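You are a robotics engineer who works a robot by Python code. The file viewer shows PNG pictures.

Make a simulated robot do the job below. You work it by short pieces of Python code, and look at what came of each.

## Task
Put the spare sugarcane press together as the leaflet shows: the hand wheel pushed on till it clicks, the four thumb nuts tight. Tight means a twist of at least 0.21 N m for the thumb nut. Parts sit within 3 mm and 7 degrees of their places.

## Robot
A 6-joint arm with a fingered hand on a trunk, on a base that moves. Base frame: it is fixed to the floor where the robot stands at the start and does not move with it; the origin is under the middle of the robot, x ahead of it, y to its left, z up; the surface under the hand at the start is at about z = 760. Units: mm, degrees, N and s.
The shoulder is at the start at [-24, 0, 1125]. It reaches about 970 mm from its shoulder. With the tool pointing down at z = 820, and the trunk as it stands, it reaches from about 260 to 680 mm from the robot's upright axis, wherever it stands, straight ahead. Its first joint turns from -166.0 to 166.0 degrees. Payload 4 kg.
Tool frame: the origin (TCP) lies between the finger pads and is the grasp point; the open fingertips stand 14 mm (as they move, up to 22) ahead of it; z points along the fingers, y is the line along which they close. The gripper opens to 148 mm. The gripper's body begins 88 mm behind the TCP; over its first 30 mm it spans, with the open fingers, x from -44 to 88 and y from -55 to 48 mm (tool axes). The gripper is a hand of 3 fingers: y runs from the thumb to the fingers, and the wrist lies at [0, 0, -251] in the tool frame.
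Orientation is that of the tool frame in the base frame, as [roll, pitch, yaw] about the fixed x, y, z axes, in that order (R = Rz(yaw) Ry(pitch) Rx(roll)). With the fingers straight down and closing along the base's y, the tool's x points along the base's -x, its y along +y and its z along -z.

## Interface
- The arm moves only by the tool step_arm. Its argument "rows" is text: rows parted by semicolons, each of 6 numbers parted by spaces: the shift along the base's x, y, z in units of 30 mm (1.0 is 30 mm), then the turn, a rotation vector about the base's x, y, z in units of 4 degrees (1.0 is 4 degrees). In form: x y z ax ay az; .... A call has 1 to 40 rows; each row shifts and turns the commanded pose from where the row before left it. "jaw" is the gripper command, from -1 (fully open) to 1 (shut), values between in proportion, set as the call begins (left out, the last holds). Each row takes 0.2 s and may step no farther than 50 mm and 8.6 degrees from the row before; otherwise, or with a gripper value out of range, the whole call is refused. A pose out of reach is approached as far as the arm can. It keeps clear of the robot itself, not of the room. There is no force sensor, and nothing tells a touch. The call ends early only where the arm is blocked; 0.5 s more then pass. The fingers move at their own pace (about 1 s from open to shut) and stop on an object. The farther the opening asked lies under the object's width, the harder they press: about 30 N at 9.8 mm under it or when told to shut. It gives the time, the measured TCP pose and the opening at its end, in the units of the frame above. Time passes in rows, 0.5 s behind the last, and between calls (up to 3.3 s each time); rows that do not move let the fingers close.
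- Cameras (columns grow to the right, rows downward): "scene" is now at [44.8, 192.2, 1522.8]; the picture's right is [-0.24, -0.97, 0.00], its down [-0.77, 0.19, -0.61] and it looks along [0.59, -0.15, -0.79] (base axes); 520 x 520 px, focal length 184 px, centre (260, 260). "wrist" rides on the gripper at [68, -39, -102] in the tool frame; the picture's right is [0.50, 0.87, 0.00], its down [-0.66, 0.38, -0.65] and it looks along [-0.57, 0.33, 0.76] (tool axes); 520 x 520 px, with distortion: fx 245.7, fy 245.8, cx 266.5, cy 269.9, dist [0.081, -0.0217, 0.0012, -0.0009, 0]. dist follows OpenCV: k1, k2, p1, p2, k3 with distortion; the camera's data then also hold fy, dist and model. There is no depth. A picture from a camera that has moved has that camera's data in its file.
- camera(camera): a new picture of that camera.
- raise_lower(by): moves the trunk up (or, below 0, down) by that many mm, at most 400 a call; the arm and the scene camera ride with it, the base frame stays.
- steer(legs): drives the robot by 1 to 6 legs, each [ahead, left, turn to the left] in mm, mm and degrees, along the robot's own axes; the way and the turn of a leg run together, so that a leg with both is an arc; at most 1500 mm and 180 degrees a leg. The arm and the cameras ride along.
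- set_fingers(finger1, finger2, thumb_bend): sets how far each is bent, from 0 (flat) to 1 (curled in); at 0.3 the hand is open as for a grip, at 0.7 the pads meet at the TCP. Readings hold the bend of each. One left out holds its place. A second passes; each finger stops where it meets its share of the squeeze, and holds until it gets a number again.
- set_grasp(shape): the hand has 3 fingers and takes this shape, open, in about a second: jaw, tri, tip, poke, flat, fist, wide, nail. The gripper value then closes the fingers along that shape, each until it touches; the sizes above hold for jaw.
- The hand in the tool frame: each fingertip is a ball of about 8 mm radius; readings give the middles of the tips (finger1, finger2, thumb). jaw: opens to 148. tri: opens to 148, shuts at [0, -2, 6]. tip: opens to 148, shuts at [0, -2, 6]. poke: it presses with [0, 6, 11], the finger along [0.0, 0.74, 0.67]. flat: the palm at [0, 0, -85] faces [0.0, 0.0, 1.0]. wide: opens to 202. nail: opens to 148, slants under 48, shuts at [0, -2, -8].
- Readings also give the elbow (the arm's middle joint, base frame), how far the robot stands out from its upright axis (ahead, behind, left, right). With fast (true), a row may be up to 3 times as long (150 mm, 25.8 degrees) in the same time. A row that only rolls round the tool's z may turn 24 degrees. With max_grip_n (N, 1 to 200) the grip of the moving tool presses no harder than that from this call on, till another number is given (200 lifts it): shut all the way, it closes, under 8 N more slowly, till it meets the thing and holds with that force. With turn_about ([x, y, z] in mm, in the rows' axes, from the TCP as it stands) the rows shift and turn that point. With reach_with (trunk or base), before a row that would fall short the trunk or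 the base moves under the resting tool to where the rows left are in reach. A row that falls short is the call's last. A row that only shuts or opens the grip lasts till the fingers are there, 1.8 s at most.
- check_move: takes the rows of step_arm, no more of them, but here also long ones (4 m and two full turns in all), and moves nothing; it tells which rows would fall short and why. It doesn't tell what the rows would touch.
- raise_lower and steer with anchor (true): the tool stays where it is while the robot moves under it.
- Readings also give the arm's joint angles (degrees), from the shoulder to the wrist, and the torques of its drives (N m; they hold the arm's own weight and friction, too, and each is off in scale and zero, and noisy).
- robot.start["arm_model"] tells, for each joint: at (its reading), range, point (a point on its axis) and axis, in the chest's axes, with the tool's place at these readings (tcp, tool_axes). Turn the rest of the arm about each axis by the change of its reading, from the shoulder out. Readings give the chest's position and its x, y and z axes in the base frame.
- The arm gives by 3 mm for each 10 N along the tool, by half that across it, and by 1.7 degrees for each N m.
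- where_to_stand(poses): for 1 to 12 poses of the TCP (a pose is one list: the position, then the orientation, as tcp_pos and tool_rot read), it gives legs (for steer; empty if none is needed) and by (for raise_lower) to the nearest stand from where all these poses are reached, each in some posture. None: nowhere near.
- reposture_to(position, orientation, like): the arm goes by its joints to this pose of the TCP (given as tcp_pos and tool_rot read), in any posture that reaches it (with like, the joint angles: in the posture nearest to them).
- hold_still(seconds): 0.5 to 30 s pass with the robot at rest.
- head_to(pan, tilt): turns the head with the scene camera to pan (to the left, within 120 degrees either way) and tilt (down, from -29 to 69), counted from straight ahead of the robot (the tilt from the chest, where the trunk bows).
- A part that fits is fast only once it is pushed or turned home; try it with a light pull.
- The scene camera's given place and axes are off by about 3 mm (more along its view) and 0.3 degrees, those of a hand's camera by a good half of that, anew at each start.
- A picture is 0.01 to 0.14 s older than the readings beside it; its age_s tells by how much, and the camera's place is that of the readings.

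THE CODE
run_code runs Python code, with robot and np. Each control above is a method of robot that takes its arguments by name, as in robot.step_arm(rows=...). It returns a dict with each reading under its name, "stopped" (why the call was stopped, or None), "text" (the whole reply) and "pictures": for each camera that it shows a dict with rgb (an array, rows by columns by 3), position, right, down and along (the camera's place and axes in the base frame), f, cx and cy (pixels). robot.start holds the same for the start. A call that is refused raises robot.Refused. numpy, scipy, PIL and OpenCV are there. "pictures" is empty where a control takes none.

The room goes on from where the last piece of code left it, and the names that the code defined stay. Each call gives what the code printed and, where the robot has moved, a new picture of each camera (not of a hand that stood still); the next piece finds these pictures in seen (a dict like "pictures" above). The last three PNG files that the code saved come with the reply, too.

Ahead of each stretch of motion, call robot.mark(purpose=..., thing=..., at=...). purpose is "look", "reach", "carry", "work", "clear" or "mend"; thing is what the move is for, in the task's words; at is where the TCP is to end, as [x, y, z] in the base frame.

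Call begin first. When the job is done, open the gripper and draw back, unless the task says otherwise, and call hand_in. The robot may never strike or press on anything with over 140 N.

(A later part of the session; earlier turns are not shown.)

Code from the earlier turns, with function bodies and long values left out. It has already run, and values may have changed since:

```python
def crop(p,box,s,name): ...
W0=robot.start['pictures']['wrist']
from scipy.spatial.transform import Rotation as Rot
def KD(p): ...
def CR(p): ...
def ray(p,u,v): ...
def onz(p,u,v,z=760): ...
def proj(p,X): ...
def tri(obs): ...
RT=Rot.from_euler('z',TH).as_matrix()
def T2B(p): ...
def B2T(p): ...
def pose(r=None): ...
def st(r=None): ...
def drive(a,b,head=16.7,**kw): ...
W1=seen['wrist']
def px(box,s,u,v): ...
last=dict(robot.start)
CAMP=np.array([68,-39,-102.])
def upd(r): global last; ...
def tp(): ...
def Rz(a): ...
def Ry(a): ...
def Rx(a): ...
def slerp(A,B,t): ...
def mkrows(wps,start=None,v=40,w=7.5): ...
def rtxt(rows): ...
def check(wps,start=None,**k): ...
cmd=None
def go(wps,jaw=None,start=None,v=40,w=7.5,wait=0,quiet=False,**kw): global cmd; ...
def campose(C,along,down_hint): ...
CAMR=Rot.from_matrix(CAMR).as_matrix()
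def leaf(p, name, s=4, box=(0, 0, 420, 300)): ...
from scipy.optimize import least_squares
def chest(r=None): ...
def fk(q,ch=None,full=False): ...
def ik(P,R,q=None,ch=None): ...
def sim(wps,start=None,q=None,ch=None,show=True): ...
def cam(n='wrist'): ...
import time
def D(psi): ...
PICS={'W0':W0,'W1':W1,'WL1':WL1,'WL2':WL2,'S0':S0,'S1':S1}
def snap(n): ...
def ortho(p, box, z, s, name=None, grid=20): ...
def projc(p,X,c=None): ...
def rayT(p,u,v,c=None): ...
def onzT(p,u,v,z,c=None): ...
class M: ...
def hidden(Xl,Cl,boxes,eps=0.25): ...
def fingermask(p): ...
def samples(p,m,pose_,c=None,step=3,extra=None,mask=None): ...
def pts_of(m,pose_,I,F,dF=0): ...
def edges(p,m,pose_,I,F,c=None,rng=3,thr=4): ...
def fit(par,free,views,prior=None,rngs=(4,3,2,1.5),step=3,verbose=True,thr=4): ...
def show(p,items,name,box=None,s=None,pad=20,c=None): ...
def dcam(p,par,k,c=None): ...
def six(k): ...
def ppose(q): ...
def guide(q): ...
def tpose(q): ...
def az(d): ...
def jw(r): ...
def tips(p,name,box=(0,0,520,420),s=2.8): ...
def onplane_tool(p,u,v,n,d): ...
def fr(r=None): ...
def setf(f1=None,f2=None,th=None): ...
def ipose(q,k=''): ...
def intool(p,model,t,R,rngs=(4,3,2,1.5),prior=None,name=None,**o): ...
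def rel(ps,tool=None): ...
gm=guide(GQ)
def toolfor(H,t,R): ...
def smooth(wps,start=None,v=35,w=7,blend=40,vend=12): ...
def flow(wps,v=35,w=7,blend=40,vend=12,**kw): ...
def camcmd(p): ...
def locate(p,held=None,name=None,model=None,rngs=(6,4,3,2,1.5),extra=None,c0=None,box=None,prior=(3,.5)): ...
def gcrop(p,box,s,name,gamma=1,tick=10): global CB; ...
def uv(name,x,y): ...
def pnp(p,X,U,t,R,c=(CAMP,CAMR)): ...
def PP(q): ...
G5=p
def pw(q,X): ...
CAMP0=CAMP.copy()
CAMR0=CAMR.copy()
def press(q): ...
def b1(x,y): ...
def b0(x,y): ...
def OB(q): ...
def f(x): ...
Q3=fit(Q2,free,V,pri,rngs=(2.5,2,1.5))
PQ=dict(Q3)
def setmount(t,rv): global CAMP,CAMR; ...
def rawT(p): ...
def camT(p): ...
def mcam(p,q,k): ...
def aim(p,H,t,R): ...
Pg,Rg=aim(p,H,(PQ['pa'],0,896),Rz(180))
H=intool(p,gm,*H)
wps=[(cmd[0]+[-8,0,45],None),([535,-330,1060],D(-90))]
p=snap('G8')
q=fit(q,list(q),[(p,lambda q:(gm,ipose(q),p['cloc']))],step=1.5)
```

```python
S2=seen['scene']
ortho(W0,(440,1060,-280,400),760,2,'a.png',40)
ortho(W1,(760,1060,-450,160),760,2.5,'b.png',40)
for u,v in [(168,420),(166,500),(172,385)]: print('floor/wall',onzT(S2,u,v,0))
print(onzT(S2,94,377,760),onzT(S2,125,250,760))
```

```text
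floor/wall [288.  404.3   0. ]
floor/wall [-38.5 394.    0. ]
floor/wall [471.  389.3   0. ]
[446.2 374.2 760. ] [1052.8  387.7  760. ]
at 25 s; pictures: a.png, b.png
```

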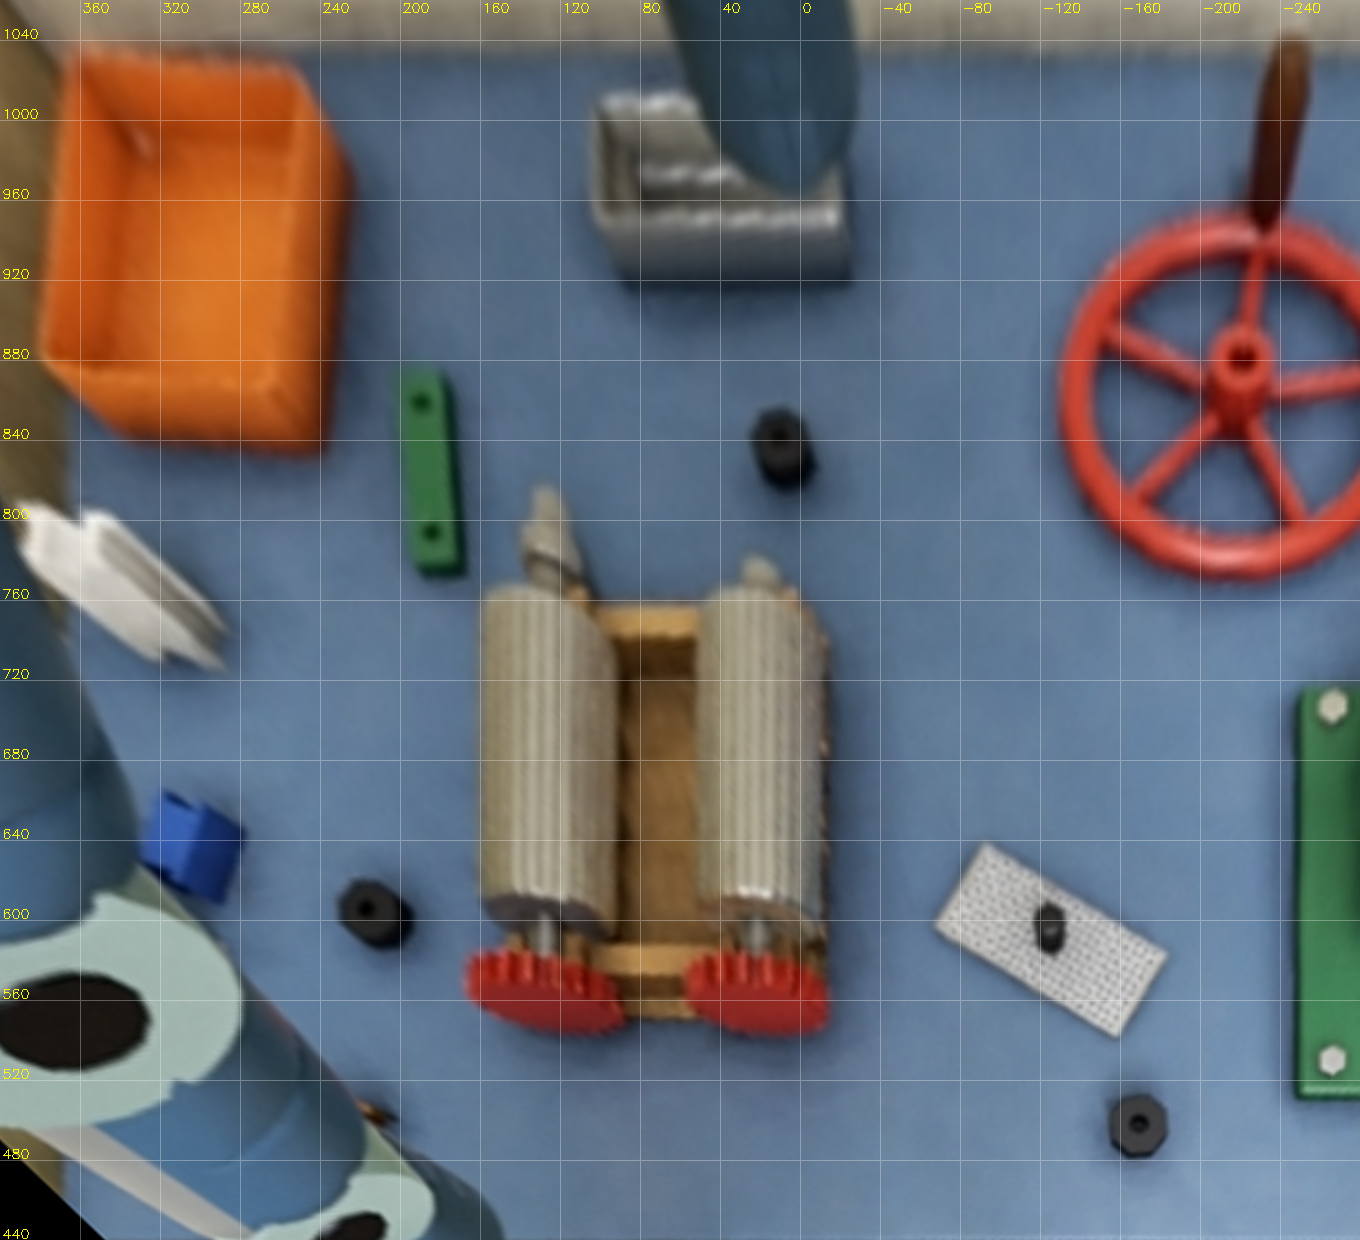

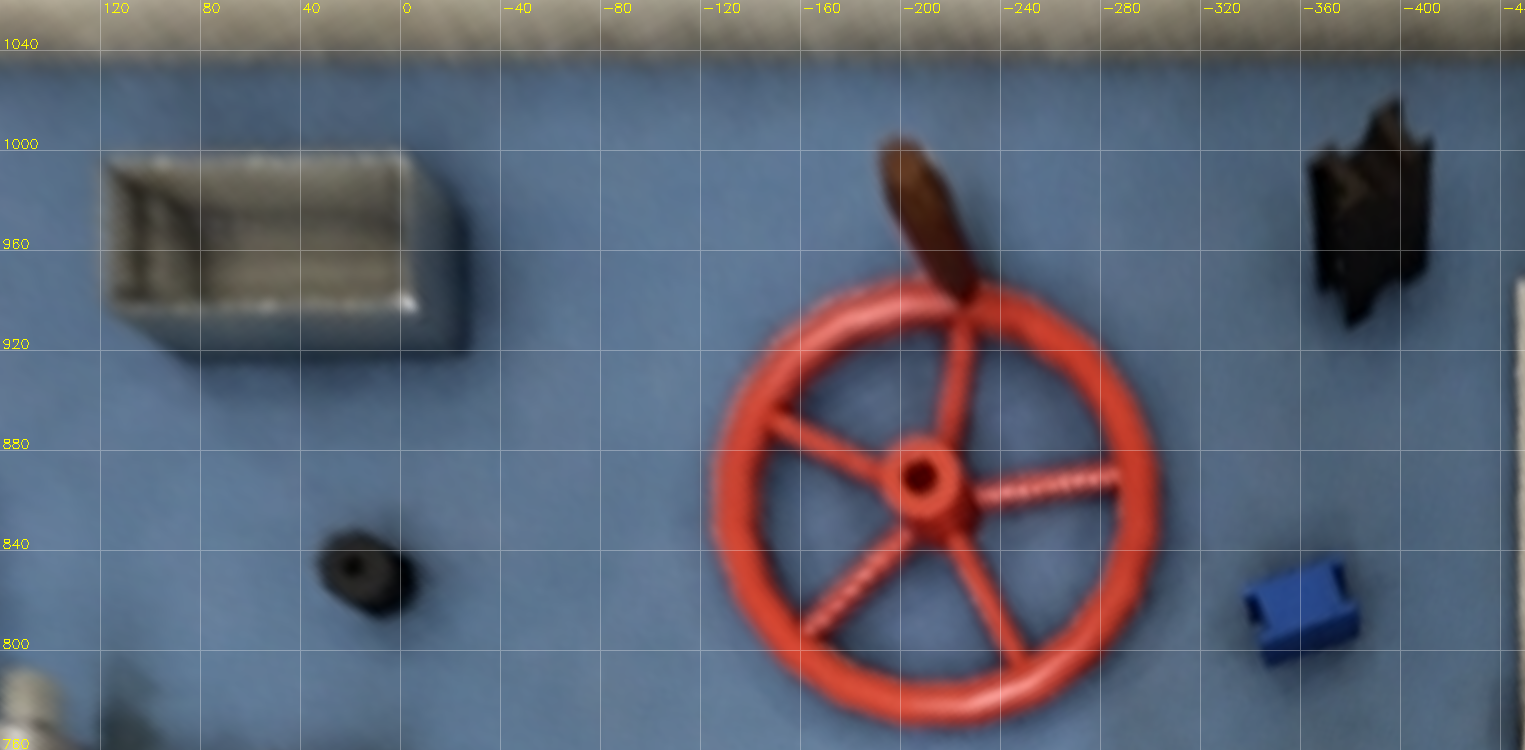

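```python
def basepose(r):
    x,y,h=r['robot x, y, heading'];ya=r['chest axes'][1]
    return B2T([x,y,0]),np.degrees(np.arctan2(-ya[0],ya[1]))-16.7
def drive2(a,b,head=0):
    global cmd
    b0_,h0=basepose(last)
    r=drive(a,b,16.7+head);b1_,h1=basepose(r)
    cmd=(b1_+Rz(h1-h0)@(cmd[0]-b0_),Rz(h1-h0)@cmd[1])
    st();print('  err',tp()[0]-cmd[0],'fk',fk(last['joint angles'])[0]-cmd[0],'h',round(h1,2))
    return r
robot.mark(purpose='reach',thing='juice tray',at=T2B([921,31,790]).tolist())
r=drive2(270,-110)
wps=[([800,-10,960],D(-40)),([915,31,860],D(-30))]
sim(wps+[([921,31,786],None)]);check(wps+[([921,31,786],None)],cmd)
S3=cam('scene');PICS['S3']=S3
p=snap('T0')
```

```text
t 27.8 tcpT [ 605.6  -77.6 1061.6] rotT [179.6  -0.4  89.3] w 40.0 J [-6.2, -3.6, 0.0, 124.4, -0.7, 51.4, 7.2] base [ 273. -117.] 17.0 chest [ 219.6 -114.5 1129.1] [-275.0, 42.0]
  err [-2.6  2.2  1.6] fk [-1.4  2.1  0.7] h -0.03
[800. -10. 960.] [-11.1  31.4  89.1  -1.9  52.1 -37.9] 
[915.  31. 860.] [-12.4  59.1  51.6  -1.9  62.  -46.8] 
[921.  31. 786.] [-12.2  67.9  45.8  -1.9  58.8 -47. ] 
every row is in reach
fingertips at the last pose, as now bent (base frame): [[847.0, 318.0, 781.0], [934.0, 315.0, 781.0], [863.0, 265.0, 781.0]]
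T0 camTCP-cmd [-3.3  3.1  1.4] [ 0.6 -0.2 -0.1] fk-cmd [-1.4  2.1  0.7]
at 28 s; pictures: scene, wrist
```

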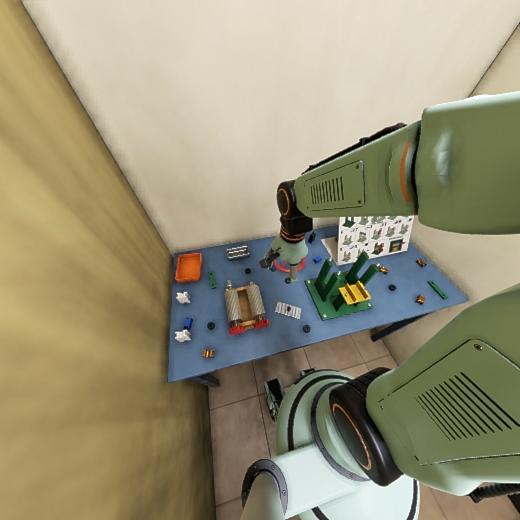

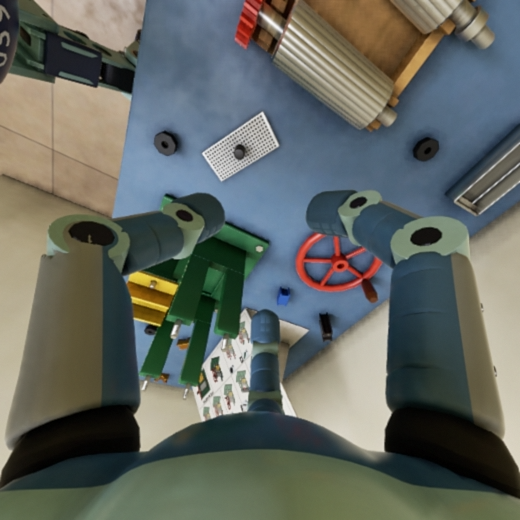

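```python
for t in PICS['G7']['rd']['fingertips']: print('tip in guide',H[1].T@(np.array(t)-H[0]))
def snap(n,quiet=False):
    p=cam();PICS[n]=p;p['rd']=last;p['cmd']=cmd
    C,Rc=rawT(p);Rn=Rc@CAMR0.T;Pn=C-Rn@CAMP0
    p['est']=(Pn+tp()[0]+fk(last['joint angles'])[0]-FKB)/3
    if not quiet: print(n,'cam-cmd',Pn-cmd[0],Rot.from_matrix(Rn@cmd[1].T).as_rotvec(degrees=True).round(2).tolist(),'read-cmd',tp()[0]-cmd[0],'fk-cmd',fk(last['joint angles'])[0]-cmd[0],'mean',p['est']-cmd[0])
    return p
FKB=np.array([1,0,0.])
cmd=(cmd[0]+[-2.5,1.5,.3],cmd[1])
r=flow([([800,-10,960],D(-40)),([915,31,850],D(-30))])
p=snap('T1')
def tray(q):
    m=M();L=q['L'];W=q['W'];H_=q['H'];t=q['t']
    m.prism([(-W,-L),(W,-L),(W,L),(-W,L)],0,H_)
    m.poly([(-W+t,-L+t,H_),(W-t,-L+t,H_),(W-t,L-t,H_),(-W+t,L-t,H_)])
    m.occ(-W,-W+t,-L,L,0,H_);m.occ(W-t,W,-L,L,0,H_);m.occ(-W,W,-L,-L+t,0,H_);m.occ(-W,W,L-t,L,0,H_);m.occ(-W,W,-L,L,0,2)
    return m
TQ=dict(a=945,b=31,yaw=0,L=58,W=29,H=27,t=2.5)
show(p,[(tray(TQ),tpose(TQ))],'a.png',c=camcmd(p))
```

```text
tip in guide [ -0.5 -37.2  27.5]
tip in guide [ 5.3 31.9 23.8]
tip in guide [ 20.7 -29.8  22.2]
t 31.3 tcpT [916.1  32.2 850.2] rotT [179.7  -0.3 149.8] w 40.0 J [-12.3, 60.5, 0.0, 50.4, -1.3, 61.8, -47.1] base [ 273.  -116.6] 17.0 chest [ 220.3 -114.4 1129.1] [-275.0, 42.0]
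  err [1.1 1.2 0.2] [ 0.4  0.1 -0.2]
T1 cam-cmd [2.9 1.6 1.1] [0.4, 0.21, -0.1] read-cmd [1.1 1.2 0.2] fk-cmd [ 2.3  1.1 -0.4] mean [1.8 1.3 0.3]
a.png box [161, 162, 366, 282] s 5.85
at 31 s; pictures: scene, wrist, a.png
```

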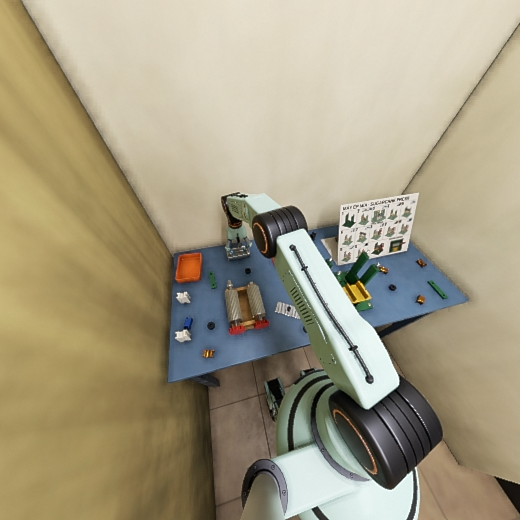

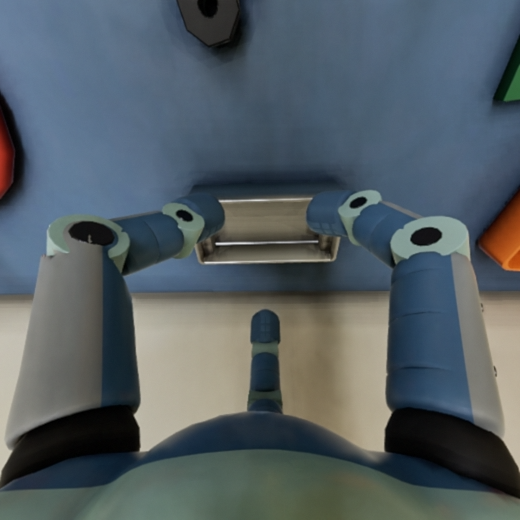

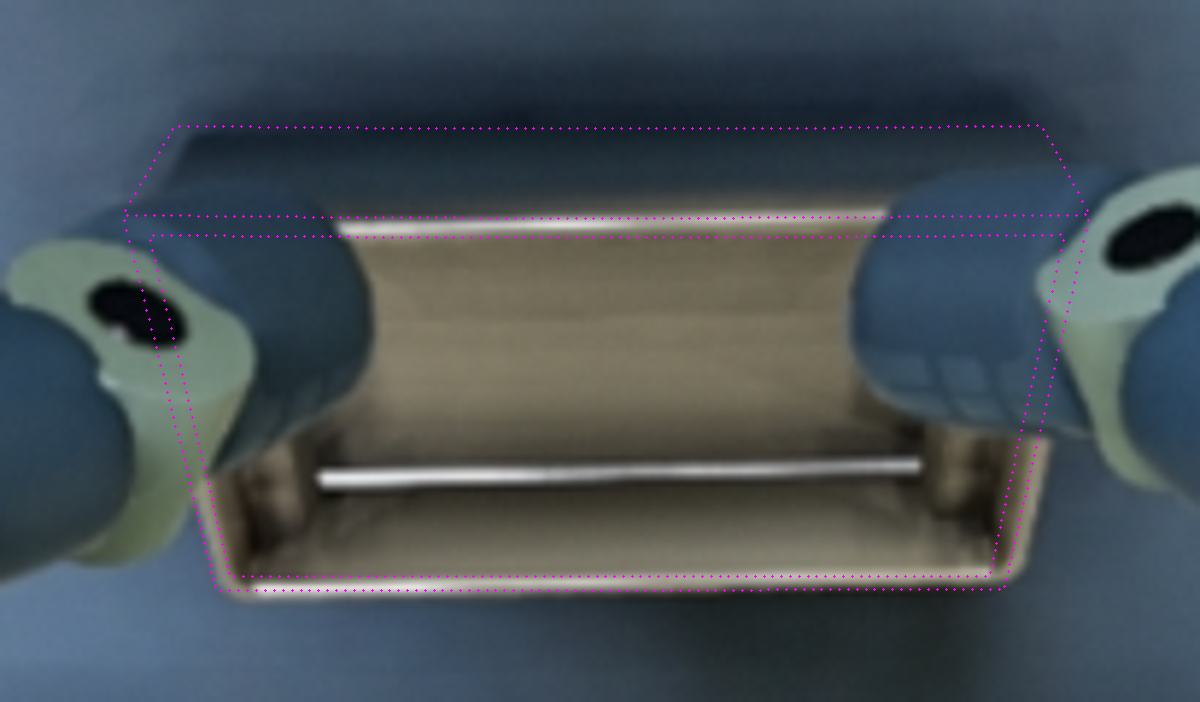

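```python
def camest(p):
    C,Rc=rawT(p);Rn=Rc@CAMR0.T
    Rm=slerp(Rn,p['cmd'][1],.3)
    return p['est']+Rm@CAMP,Rm@CAMR
T1=p
TQ=dict(a=946,b=32,yaw=-1.3,L=58,W=28.5,H=27,t=2.5)
TQ=fit(TQ,['a','b','yaw','L','W','H'],[(p,lambda q:(tray(q),tpose(q),camest(p))),(W1,lambda q:(tray(q),tpose(q),None))],step=1.5,rngs=(3,2,1.5),prior=dict(H=3))
show(p,[(tray(TQ),tpose(TQ))],'a.png',c=camest(p))
show(W1,[(tray(TQ),tpose(TQ))],'b.png')
show(PICS['T0'],[(tray(TQ),tpose(TQ))],'c.png')
```

```text
a=948.94(0.22) b=32.56(0.32) yaw=-0.67(0.14) L=58.42(0.30) W=30.68(0.10) H=23.65(0.34) | n [360, 189] rms 0.36
a.png box [162, 163, 365, 283] s 5.91
b.png box [290, 268, 379, 342] s 10
c.png box [422, 109, 520, 236] s 9.45
at 31 s; pictures: a.png, b.png, c.png
```

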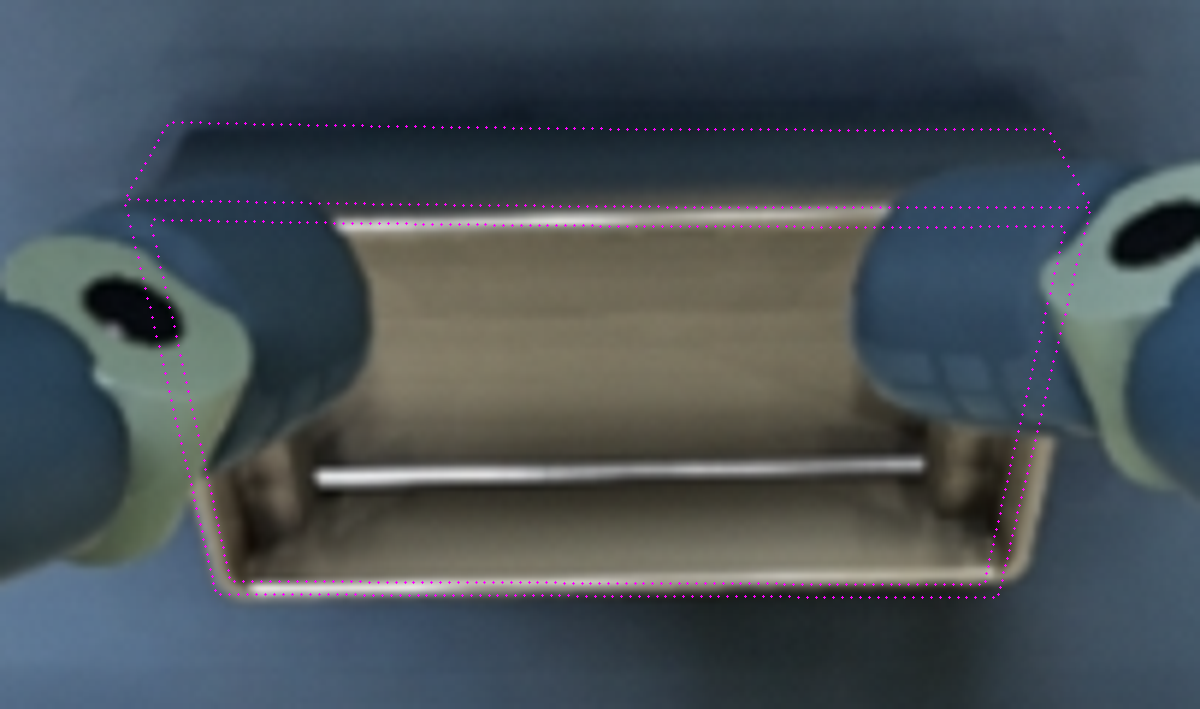

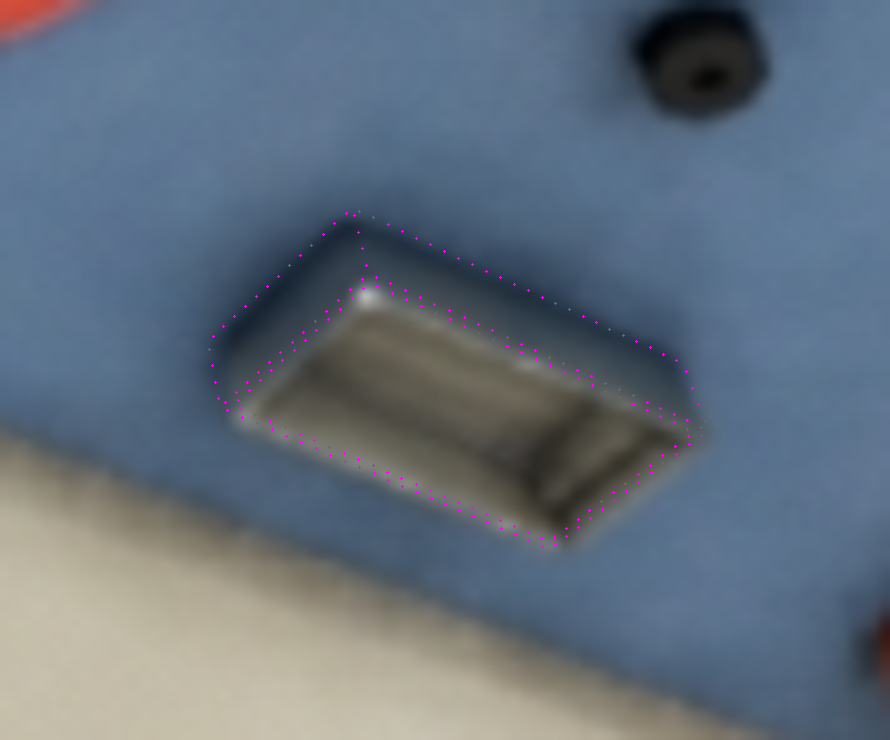

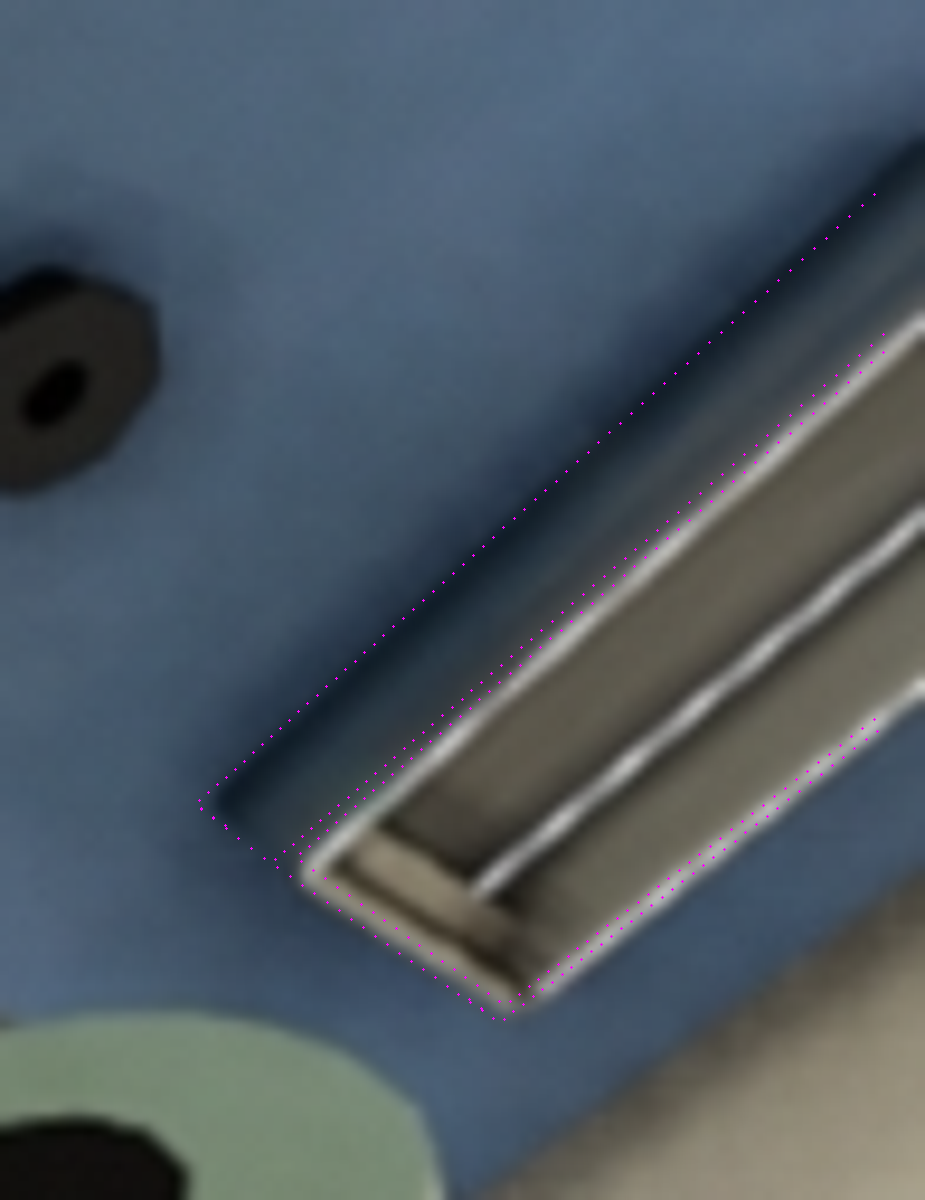

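```python
def cp(box,s): return lambda x,y: np.array([box[0]+x/s-.5,box[1]+y/s-.5])
def mfit(par,free,obsfn,prior=None):
    """obsfn(q)-> list of (pic,cam,X or (X1,X2),pixel)"""
    prior=prior or {}
    def f(x):
        q=dict(par);q.update(zip(free,x));out=[]
        for p,c,X,u in obsfn(q):
            X=np.array(X,float)
            if X.ndim==1: out+=list(projc(p,X,c)[0]-u)
            else:
                L=projc(p,X[0]+(X[1]-X[0])*np.linspace(-.2,1.2,15)[:,None],c);k=np.argmin(np.linalg.norm((L[1:]+L[:-1])/2-u,axis=1))
                d=L[k+1]-L[k];d/=np.linalg.norm(d);out.append(d[0]*(u-L[k])[1]-d[1]*(u-L[k])[0])
        return np.r_[out,[(q[k]-par[k])/prior.get(k,30)*.5 for k in free]]
    s=least_squares(f,[par[k] for k in free]);q=dict(par);q.update(zip(free,s.x))
    print(' '.join('%s=%.2f'%(k,q[k]) for k in free),'res',s.fun[:-len(free)].round(1));return q
A=cp((162,163),5.91);Bq=cp((290,268),10);Cq=cp((422,109),9.45);T0=PICS['T0']
def ob(q):
    t,R=tpose(q);w=lambda *x: R@np.array(x,float)+t
    W=q['W']-1.1;L=q['L']-1.1;H_=q['H']
    nr,nl,fl,frr=w(-W,-L,H_),w(-W,L,H_),w(W,L,H_),w(W,-L,H_);c1=camest(T1);c0=camT(T0)
    return [(T1,c1,(nr,nl),A(340,224)),(T1,c1,(nr,nl),A(885,210)),(T1,c1,(frr,fl),A(260,591)),(T1,c1,(frr,fl),A(980,579)),(T1,c1,(nr,frr),A(207,490)),(T1,c1,(nr,frr),A(222,560)),(T1,c1,(nl,fl),A(1040,450)),(T1,c1,(nl,fl),A(1022,550)),(T1,c1,w(-W-1,-L-1,1),A(188,133)),
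      (T0,c0,nr,Cq(305,872)),(T0,c0,frr,Cq(522,1008)),(T0,c0,(nr,nl),Cq(915,325)),(T0,c0,(frr,fl),Cq(915,692)),(T0,c0,w(-W-1,-L-1,1),Cq(212,800)),
      (W1,None,nr,Bq(365,296)),(W1,None,frr,Bq(240,413)),(W1,None,fl,Bq(562,546)),(W1,None,nl,Bq(698,437))]
TQ=mfit(TQ,['a','b','yaw','L','W','H'],ob)
show(p,[(tray(TQ),tpose(TQ))],'a.png',c=camest(p))
# recess of the press
ps=ppose(PQ)
cW=mcam(W1,Q3,'B')
for x,y in [(457,143),(785,401),(677,590),(374,379)]: print('ridge',ps[1].T@(onzT(W1,*cp((135,0),4.3)(x,y),774,cW)-ps[0]))
```

```text
a=946.88 b=34.08 yaw=0.87 L=57.84 W=29.25 H=26.87 res [-0.2 -0.9  0.  -0.   0.4  0.8 -0.  -0.5 -1.5 -0.1 -0.1 -0.8  0.1 -0.3  0.1 -0.1 -0.3  0.3  0.8 -0.6  0.   0.2  0.6  0.1  1.4 -0.1]
a.png box [163, 161, 367, 283] s 5.88
ridge [-30.7 -60.4 774. ]
ridge [-32.5  60.9 774. ]
ridge [ 31.3  61.1 774. ]
ridge [ 32.  -60.3 774. ]
at 31 s; pictures: a.png
```

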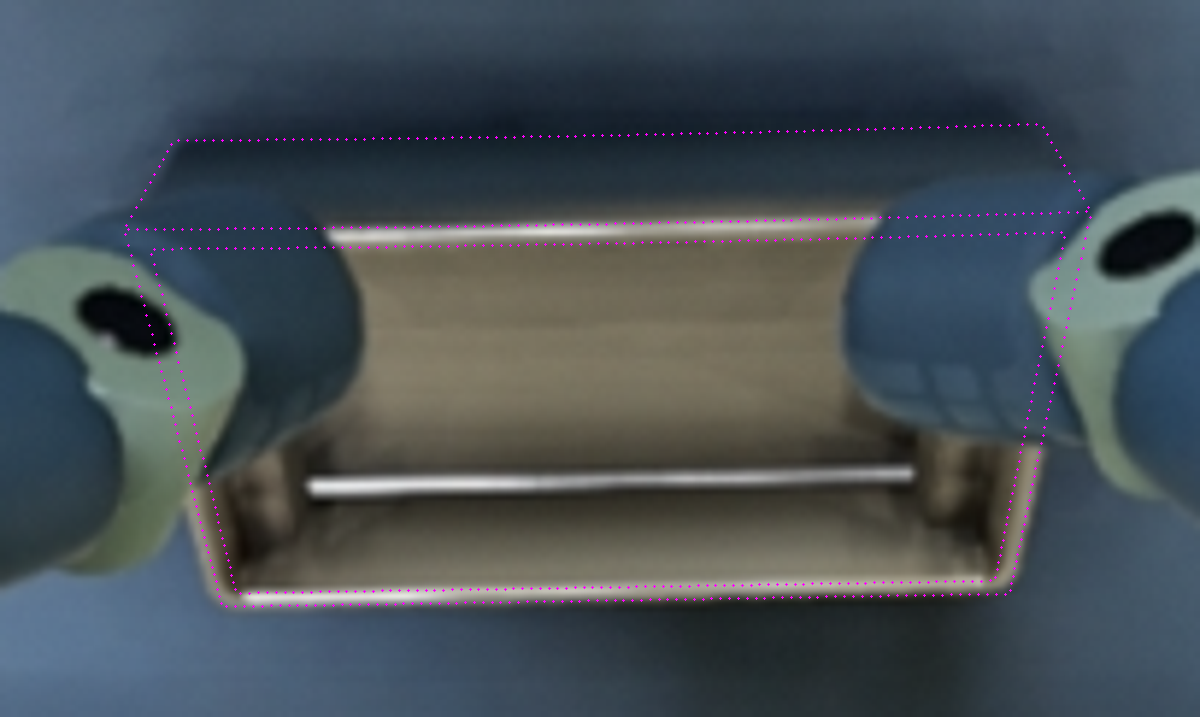

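```python
off=p['est']-cmd[0]
psi=TQ['yaw']-30
G=np.array([TQ['a'],TQ['b'],784])-25.3*az(psi+30)-off
r=go([(G+[0,0,22],D(psi),25),(G,None,11)],start=cmd,max_grip_n=12)
p=snap('T2')
r=setf(.625,.44,.615)
p=snap('T3');tm=tray(TQ)
Ht=rel(tpose(TQ),(cmd[0]+off,cmd[1]))
show(PICS['T2'],[(tm,Ht,(CAMP,CAMR))],'a.png');show(p,[(tm,Ht,(CAMP,CAMR))],'b.png')
```

```text
t 32.5 tcpT [921.2  34.6 784.1] rotT [179.7  -0.4 150.8] w 40.0 J [-12.2, 68.8, 0.0, 44.5, -1.3, 59.4, -48.0] base [ 273.1 -116.7] 17.0 chest [ 220.7 -114.5 1129.1] [-275.0, 42.0]
  err [1.4 2.2 0.4] [ 0.5  0.2 -0.1]
T2 cam-cmd [ 3.9  2.3 -0.1] [0.33, 0.25, -0.1] read-cmd [1.4 2.2 0.4] fk-cmd [ 3.2  1.6 -1. ] mean [ 2.5  2.  -0.2]
bend [0.63, 0.43, 0.61] r,z [[21.2, 6.2], [59.2, 6.0], [23.2, 5.6]] w 22.8
T3 cam-cmd [ 3.7  2.3 -0. ] [0.33, 0.26, -0.1] read-cmd [1.2 2.3 0.5] fk-cmd [ 3.   1.6 -0.9] mean [ 2.3  2.1 -0.2]
a.png box [124, 199, 400, 341] s 4.35
b.png box [124, 199, 400, 341] s 4.35
at 34 s; pictures: scene, wrist, a.png, b.png
```

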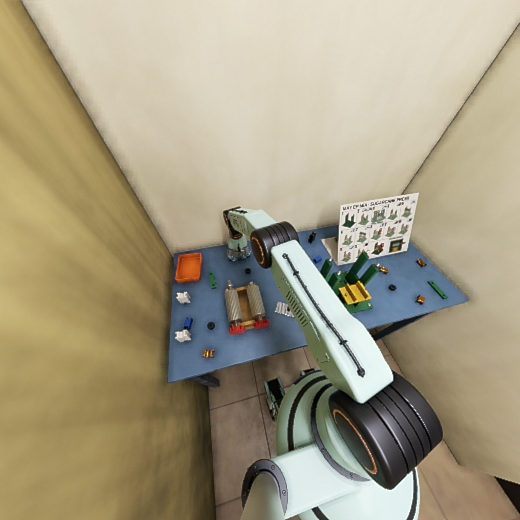

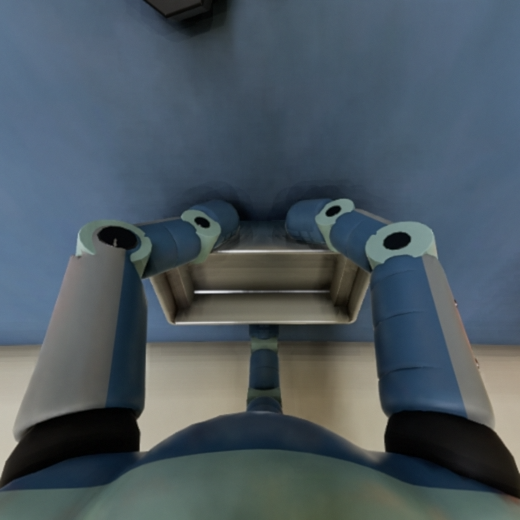

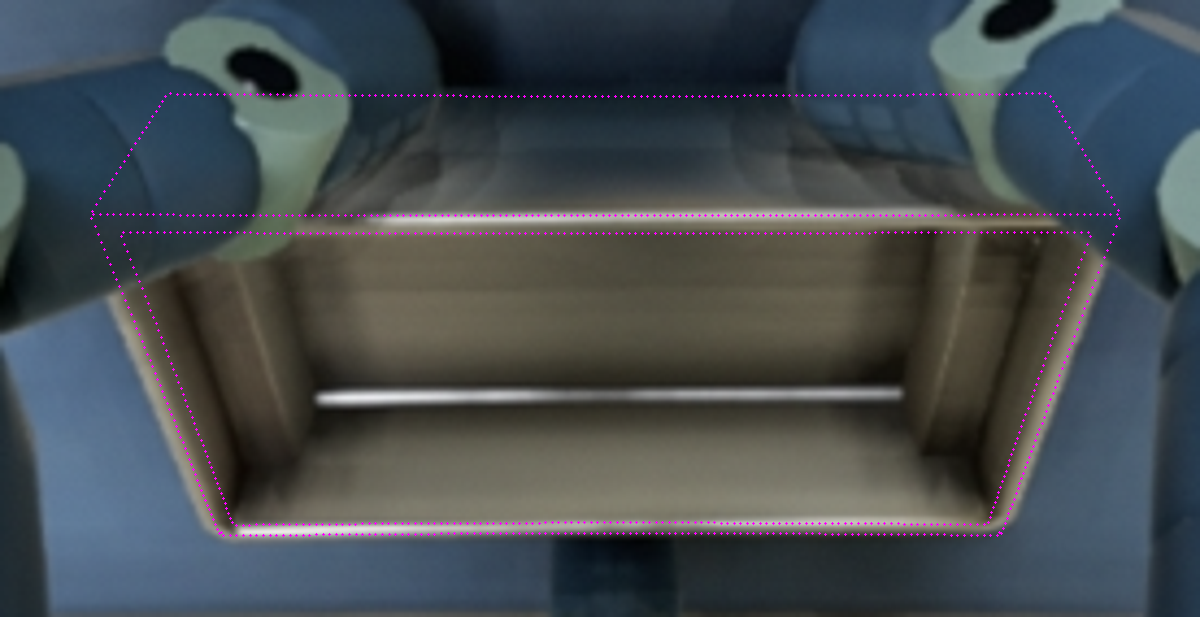

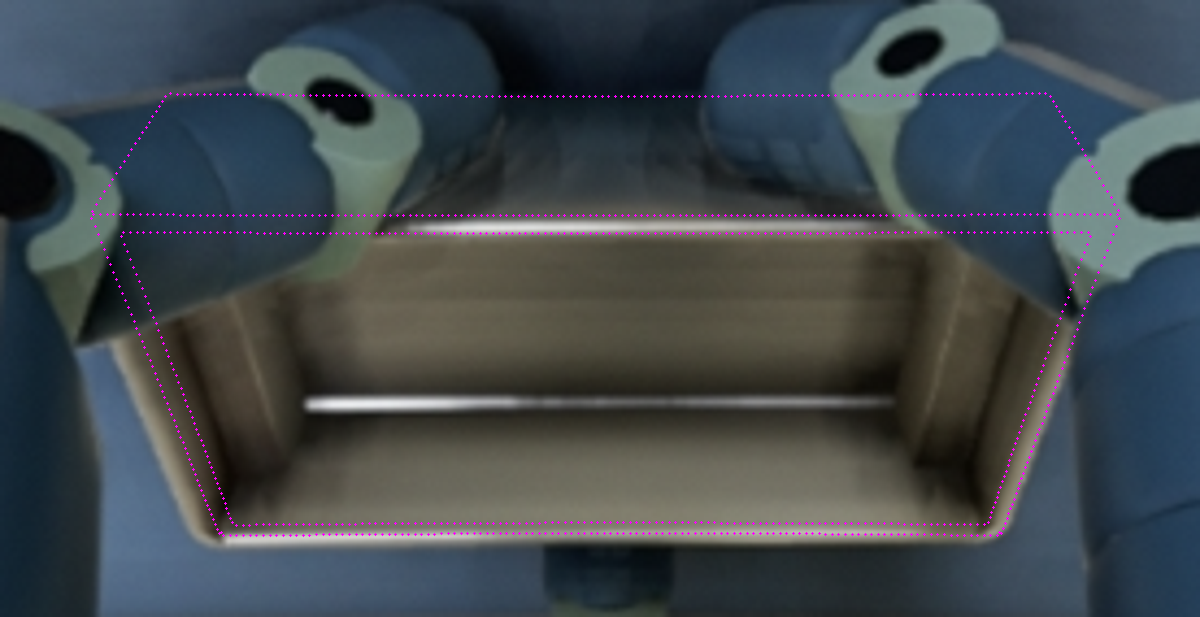

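```python
R0=cmd[1]
wps=[(cmd[0]+[-5,0,60],None),([850,-70,930],D(-90)),([790,-220,940],D(-150)),([765,-345,920],D(-205)),([740,-365,880],D(-210)),([700,-365,835],D(-210))]
sim(wps)
robot.mark(purpose='carry',thing='juice tray',at=T2B([659,-365,795]).tolist())
r=flow(wps)
p=snap('T4');print(fr())
locate(p,(tm,Ht),'a.png',rngs=(6,4,3,2,1.5),extra=[(gm,(pw(PQ,[PQ['pa'],0,PQ['zf']]),np.eye(3)))],box=(60,60,460,420));
```

```text
[914.8  32.4 843.7] [-12.3  60.5  51.5  -1.3  60.7 -48. ] 
[850. -70. 930.] [-4.4 39.3 79.1 -0.7 54.   4.7] 
[ 790. -220.  940.] [11.3 31.7 92.3  2.  48.5 47.4] 
[ 765. -345.  920.] [24.5 35.8 89.3  4.2 48.  87.8] 
[ 740. -365.  880.] [27.3 38.2 93.2  5.2 41.9 89. ] 
[ 700. -365.  835.] [ 29.   39.6 101.2   6.8  32.7  85.4] 
t 40.9 tcpT [ 700.2 -363.8  834.1] rotT [179.3  -0.5 -29.9] w 23.3 J [28.7, 39.6, 0.0, 101.2, 5.7, 32.3, 86.6] base [ 273.1 -116.7] 17.0 chest [ 220.6 -114.5 1129.1] [-275.0, 42.0]
  err [ 0.2  1.2 -0.9] [-0.9 -0.1  0.1]
T4 cam-cmd [1.4 0.9 0.4] [-0.61, -0.12, 0.21] read-cmd [ 0.2  1.2 -0.9] fk-cmd [ 1.5 -0.6 -0.1] mean [ 0.7  0.5 -0.2]
[[21.2  5.1]
 [59.2  6. ]
 [24.1  5.4]]
Ax=-1.26(0.21) Ay=1.93(0.41) Az=1.90(0.35) Au=-0.60(0.09) Av=-0.80(0.09) Aw=0.12(0.07) | n [271] rms 0.30
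tool [ 701.6 -363.4  836.3] tool-cmd [1.58, 1.61, 1.3] [-1.22, -0.92, 0.32]
held rel press [43.84, 0.91, 811.91] [1.22, 0.91, -179.62]
a.png box [60, 60, 460, 420] s 3.0
at 41 s; pictures: scene, wrist, a.png
```

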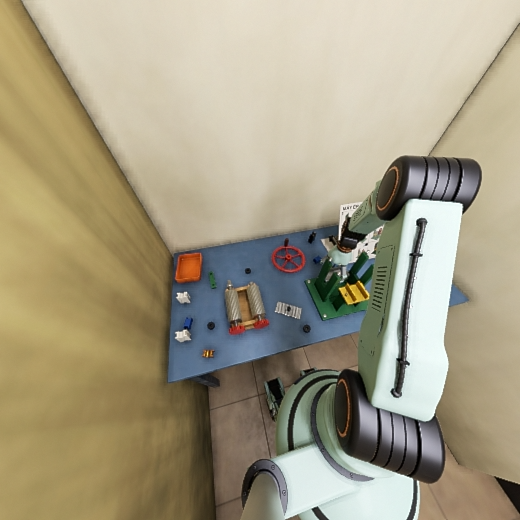

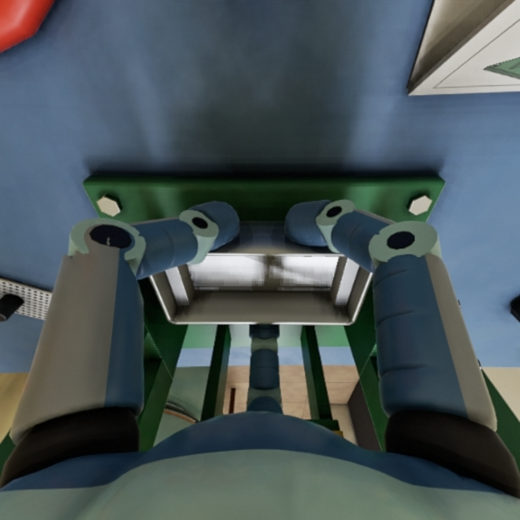

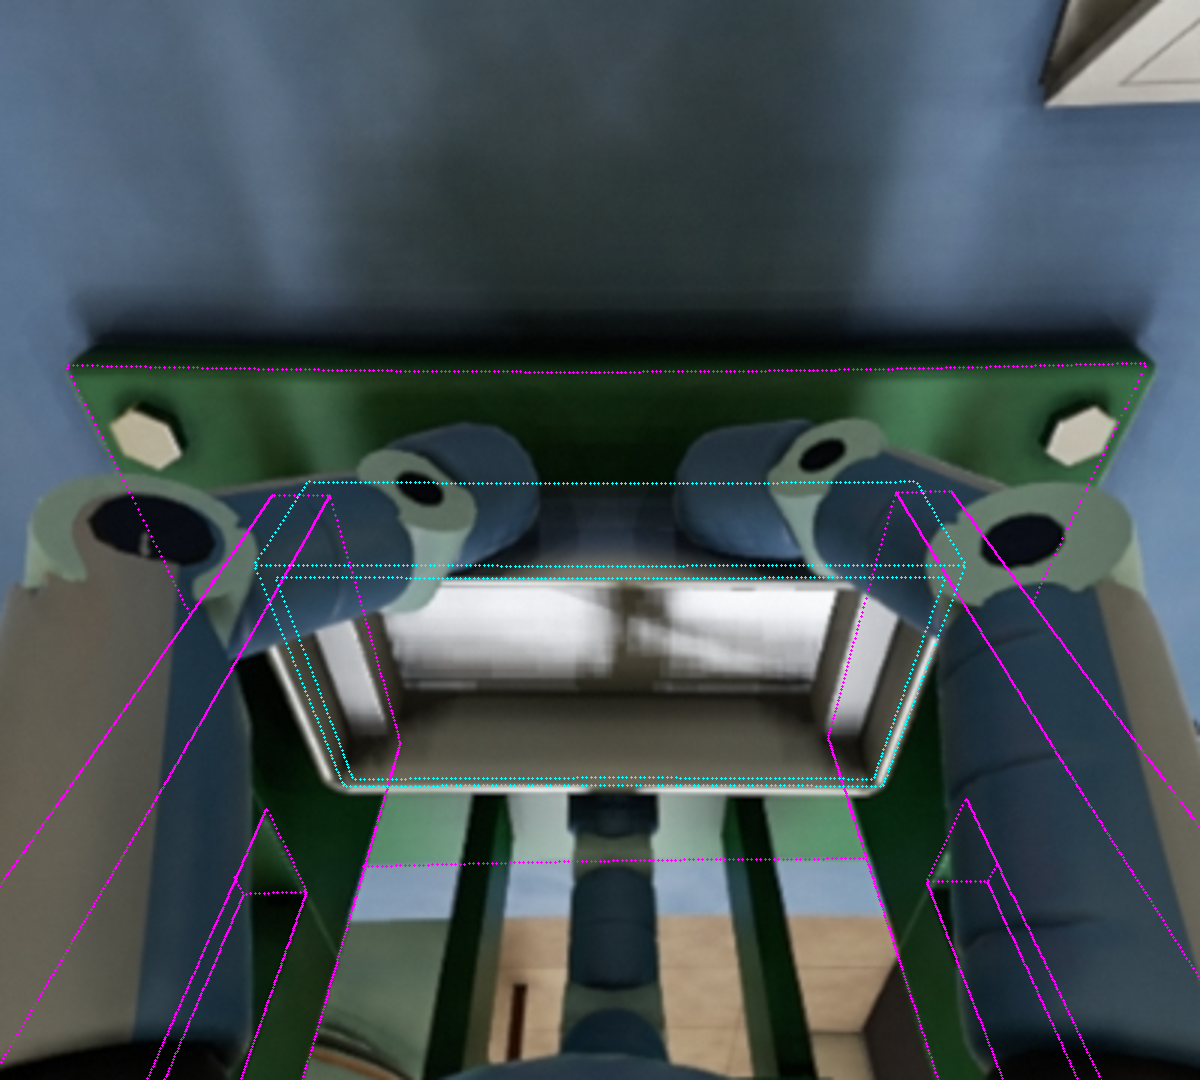

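```python
_press=press
def press(q):
    m=_press(q)
    for a in (q['k0'],q['k1']):
        for s in (1,-1):
            m.poly([(a+q['kr']*np.cos(t),s*q['kb']+q['kr']*np.sin(t),q['zb']+q['kh']) for t in np.arange(6)*np.pi/3])
    if q.get('guide',0):
        m.occ(q['pa']-34.5,q['pa']+34.5,-51,51,q['zf']-1,q['zf']+4);m.occ(q['pa']-34.5,q['pa']+34.5,22,26.5,q['zf'],q['zf']+31);m.occ(q['pa']-34.5,q['pa']+34.5,-22,-26.5,q['zf'],q['zf']+31)
    m.occ(-102,-62,34,46,q['zb'],q['zf']-5);m.occ(-102,-62,-34,-46,q['zb'],q['zf']-5)
    return m
PQ.update(k0=-106.5,k1=66,kb=107,kr=7.1,kh=4)
def heldx(p,m,H):
    C,Rc=p.get('cloc') or camT(p);Rt=Rc@CAMR.T;Pt=C-Rt@CAMP;return (m,(Pt+Rt@H[0],Rt@H[1]))
BA={'W0':{},'W1':{},'G5':dict(extra=[heldx(G5,gm,H)]),'G6':dict(extra=[heldx(PICS['G6'],gm,H)]),'G8':dict(extra=[(gm,(pw(PQ,[PQ['pa'],0,PQ['zf']]),np.eye(3)))]),'T4':dict(extra=[heldx(PICS['T4'],tm,Ht)]),'T0':dict(extra=[(gm,(pw(PQ,[PQ['pa'],0,PQ['zf']]),np.eye(3)))])}
def bundle(Q,BA,geo,rngs=(3,2,1.5),step=4):
    Q=dict(Q);pri=dict(zb=(771,1),ch=(4,1),cs=(1,.5),cw=(1,.5),kh=(4,1));free=list(geo)+six('M');V=[]
    cache={}
    def pm(q):
        key=tuple(q[k] for k in geo)
        if key not in cache:
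            if len(cache)>200: cache.clear()
            m=press(q);A_=m.arr();m.arr=lambda A_=A_:A_;cache[key]=m
        return cache[key]
    for n in six('M'): pri[n]=(0,1.7 if n[1] in 'xyz' else .2)
    for nm,o in BA.items():
        k=nm+'_';p=PICS[nm]
        if k+'x' not in Q:
            v=np.zeros(6)
            if 'loc' in p:
                C,Rc=rawT(p);Rt=Rc@CAMR0.T;Pt=C-Rt@CAMP0;v=np.r_[p['loc'][0]-Pt,Rot.from_matrix(p['loc'][1]@Rt.T).as_rotvec(degrees=True)]
            Q.update(zip(six(k),v))
        for n in six(k): pri[n]=(0,.9 if n[-1] in 'xyz' else .1)
        free+=six(k);V.append((p,lambda q,p=p,k=k:(pm(q),ppose(q),mcam(p,q,k)),o))
    return fit(Q,free,V,pri,rngs=rngs,step=step),V
geo=['ca','cb','yaw','zb','gi','t','sh','po','zt','zs','zu','a0','a1','bh','sa','cw','cs','k0','k1','kb','kr','kh','f0','f1','fh','zf']
t0=time.time();Q4,V=bundle(PQ,BA,geo);print(time.time()-t0)
show(PICS['T4'],[V[5][1](Q4)],'a.png',box=(60,140,460,420));show(T0,[V[6][1](Q4)],'b.png')
```

```text
ca=632.81(0.44) cb=-365.10(0.44) yaw=0.03(0.13) zb=771.60(0.86) gi=72.10(0.16) t=14.06(0.06) sh=15.68(0.10) po=46.85(0.13) zt=966.03(0.91) zs=843.03(0.98) zu=989.25(0.95) a0=-118.87(0.28) a1=78.28(0.23) bh=119.80(0.26) sa=31.78(0.18) cw=1.38(0.04) cs=1.20(0.24) k0=-105.65(0.28) k1=64.43(0.22) kb=105.30(0.25) kr=7.08(0.07) kh=7.02(0.20) f0=-112.02(0.33) f1=-50.86(0.17) fh=49.35(0.16) zf=878.85(0.91) Mx=-1.53(0.48) My=2.76(0.48) Mz=0.69(1.03) Mu=0.10(0.05) Mv=-0.20(0.05) Mw=-0.07(0.12) W0_x=-0.07(0.70) W0_y=-0.24(0.68) W0_z=-0.04(0.68) W0_u=-0.01(0.07) W0_v=-0.04(0.08) W0_w=0.05(0.07) W1_x=0.04(0.64) W1_y=0.25(0.64) W1_z=-0.42(0.50) W1_u=0.07(0.06) W1_v=0.02(0.06) W1_w=-0.09(0.06) G5_x=0.40(0.48) G5_y=-0.76(0.47) G5_z=0.46(0.40) G5_u=0.01(0.05) G5_v=0.09(0.05) G5_w=0.02(0.05) G6_x=-1.08(0.48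) G6_y=-0.43(0.46) G6_z=-1.00(0.41) G6_u=-0.02(0.05) G6_v=0.11(0.06) G6_w=-0.01(0.05) G8_x=0.48(0.48) G8_y=0.57(0.46) G8_z=0.31(0.44) G8_u=-0.06(0.06) G8_v=-0.02(0.07) G8_w=0.09(0.06) T4_x=-0.24(0.67) T4_y=-0.01(0.67) T4_z=-0.18(0.53) T4_u=-0.02(0.07) T4_v=-0.08(0.09) T4_w=-0.07(0.06) T0_x=0.48(0.61) T0_y=0.61(0.66) T0_z=0.38(0.58) T0_u=0.05(0.08) T0_v=-0.07(0.08) T0_w=0.02(0.08) | n [245, 390, 437, 508, 385, 229, 220] rms 0.27
22.73061227798462
a.png box [60, 140, 460, 420] s 3.0
b.png box [102, 175, 288, 419] s 4.92
at 41 s; pictures: a.png, b.png
```

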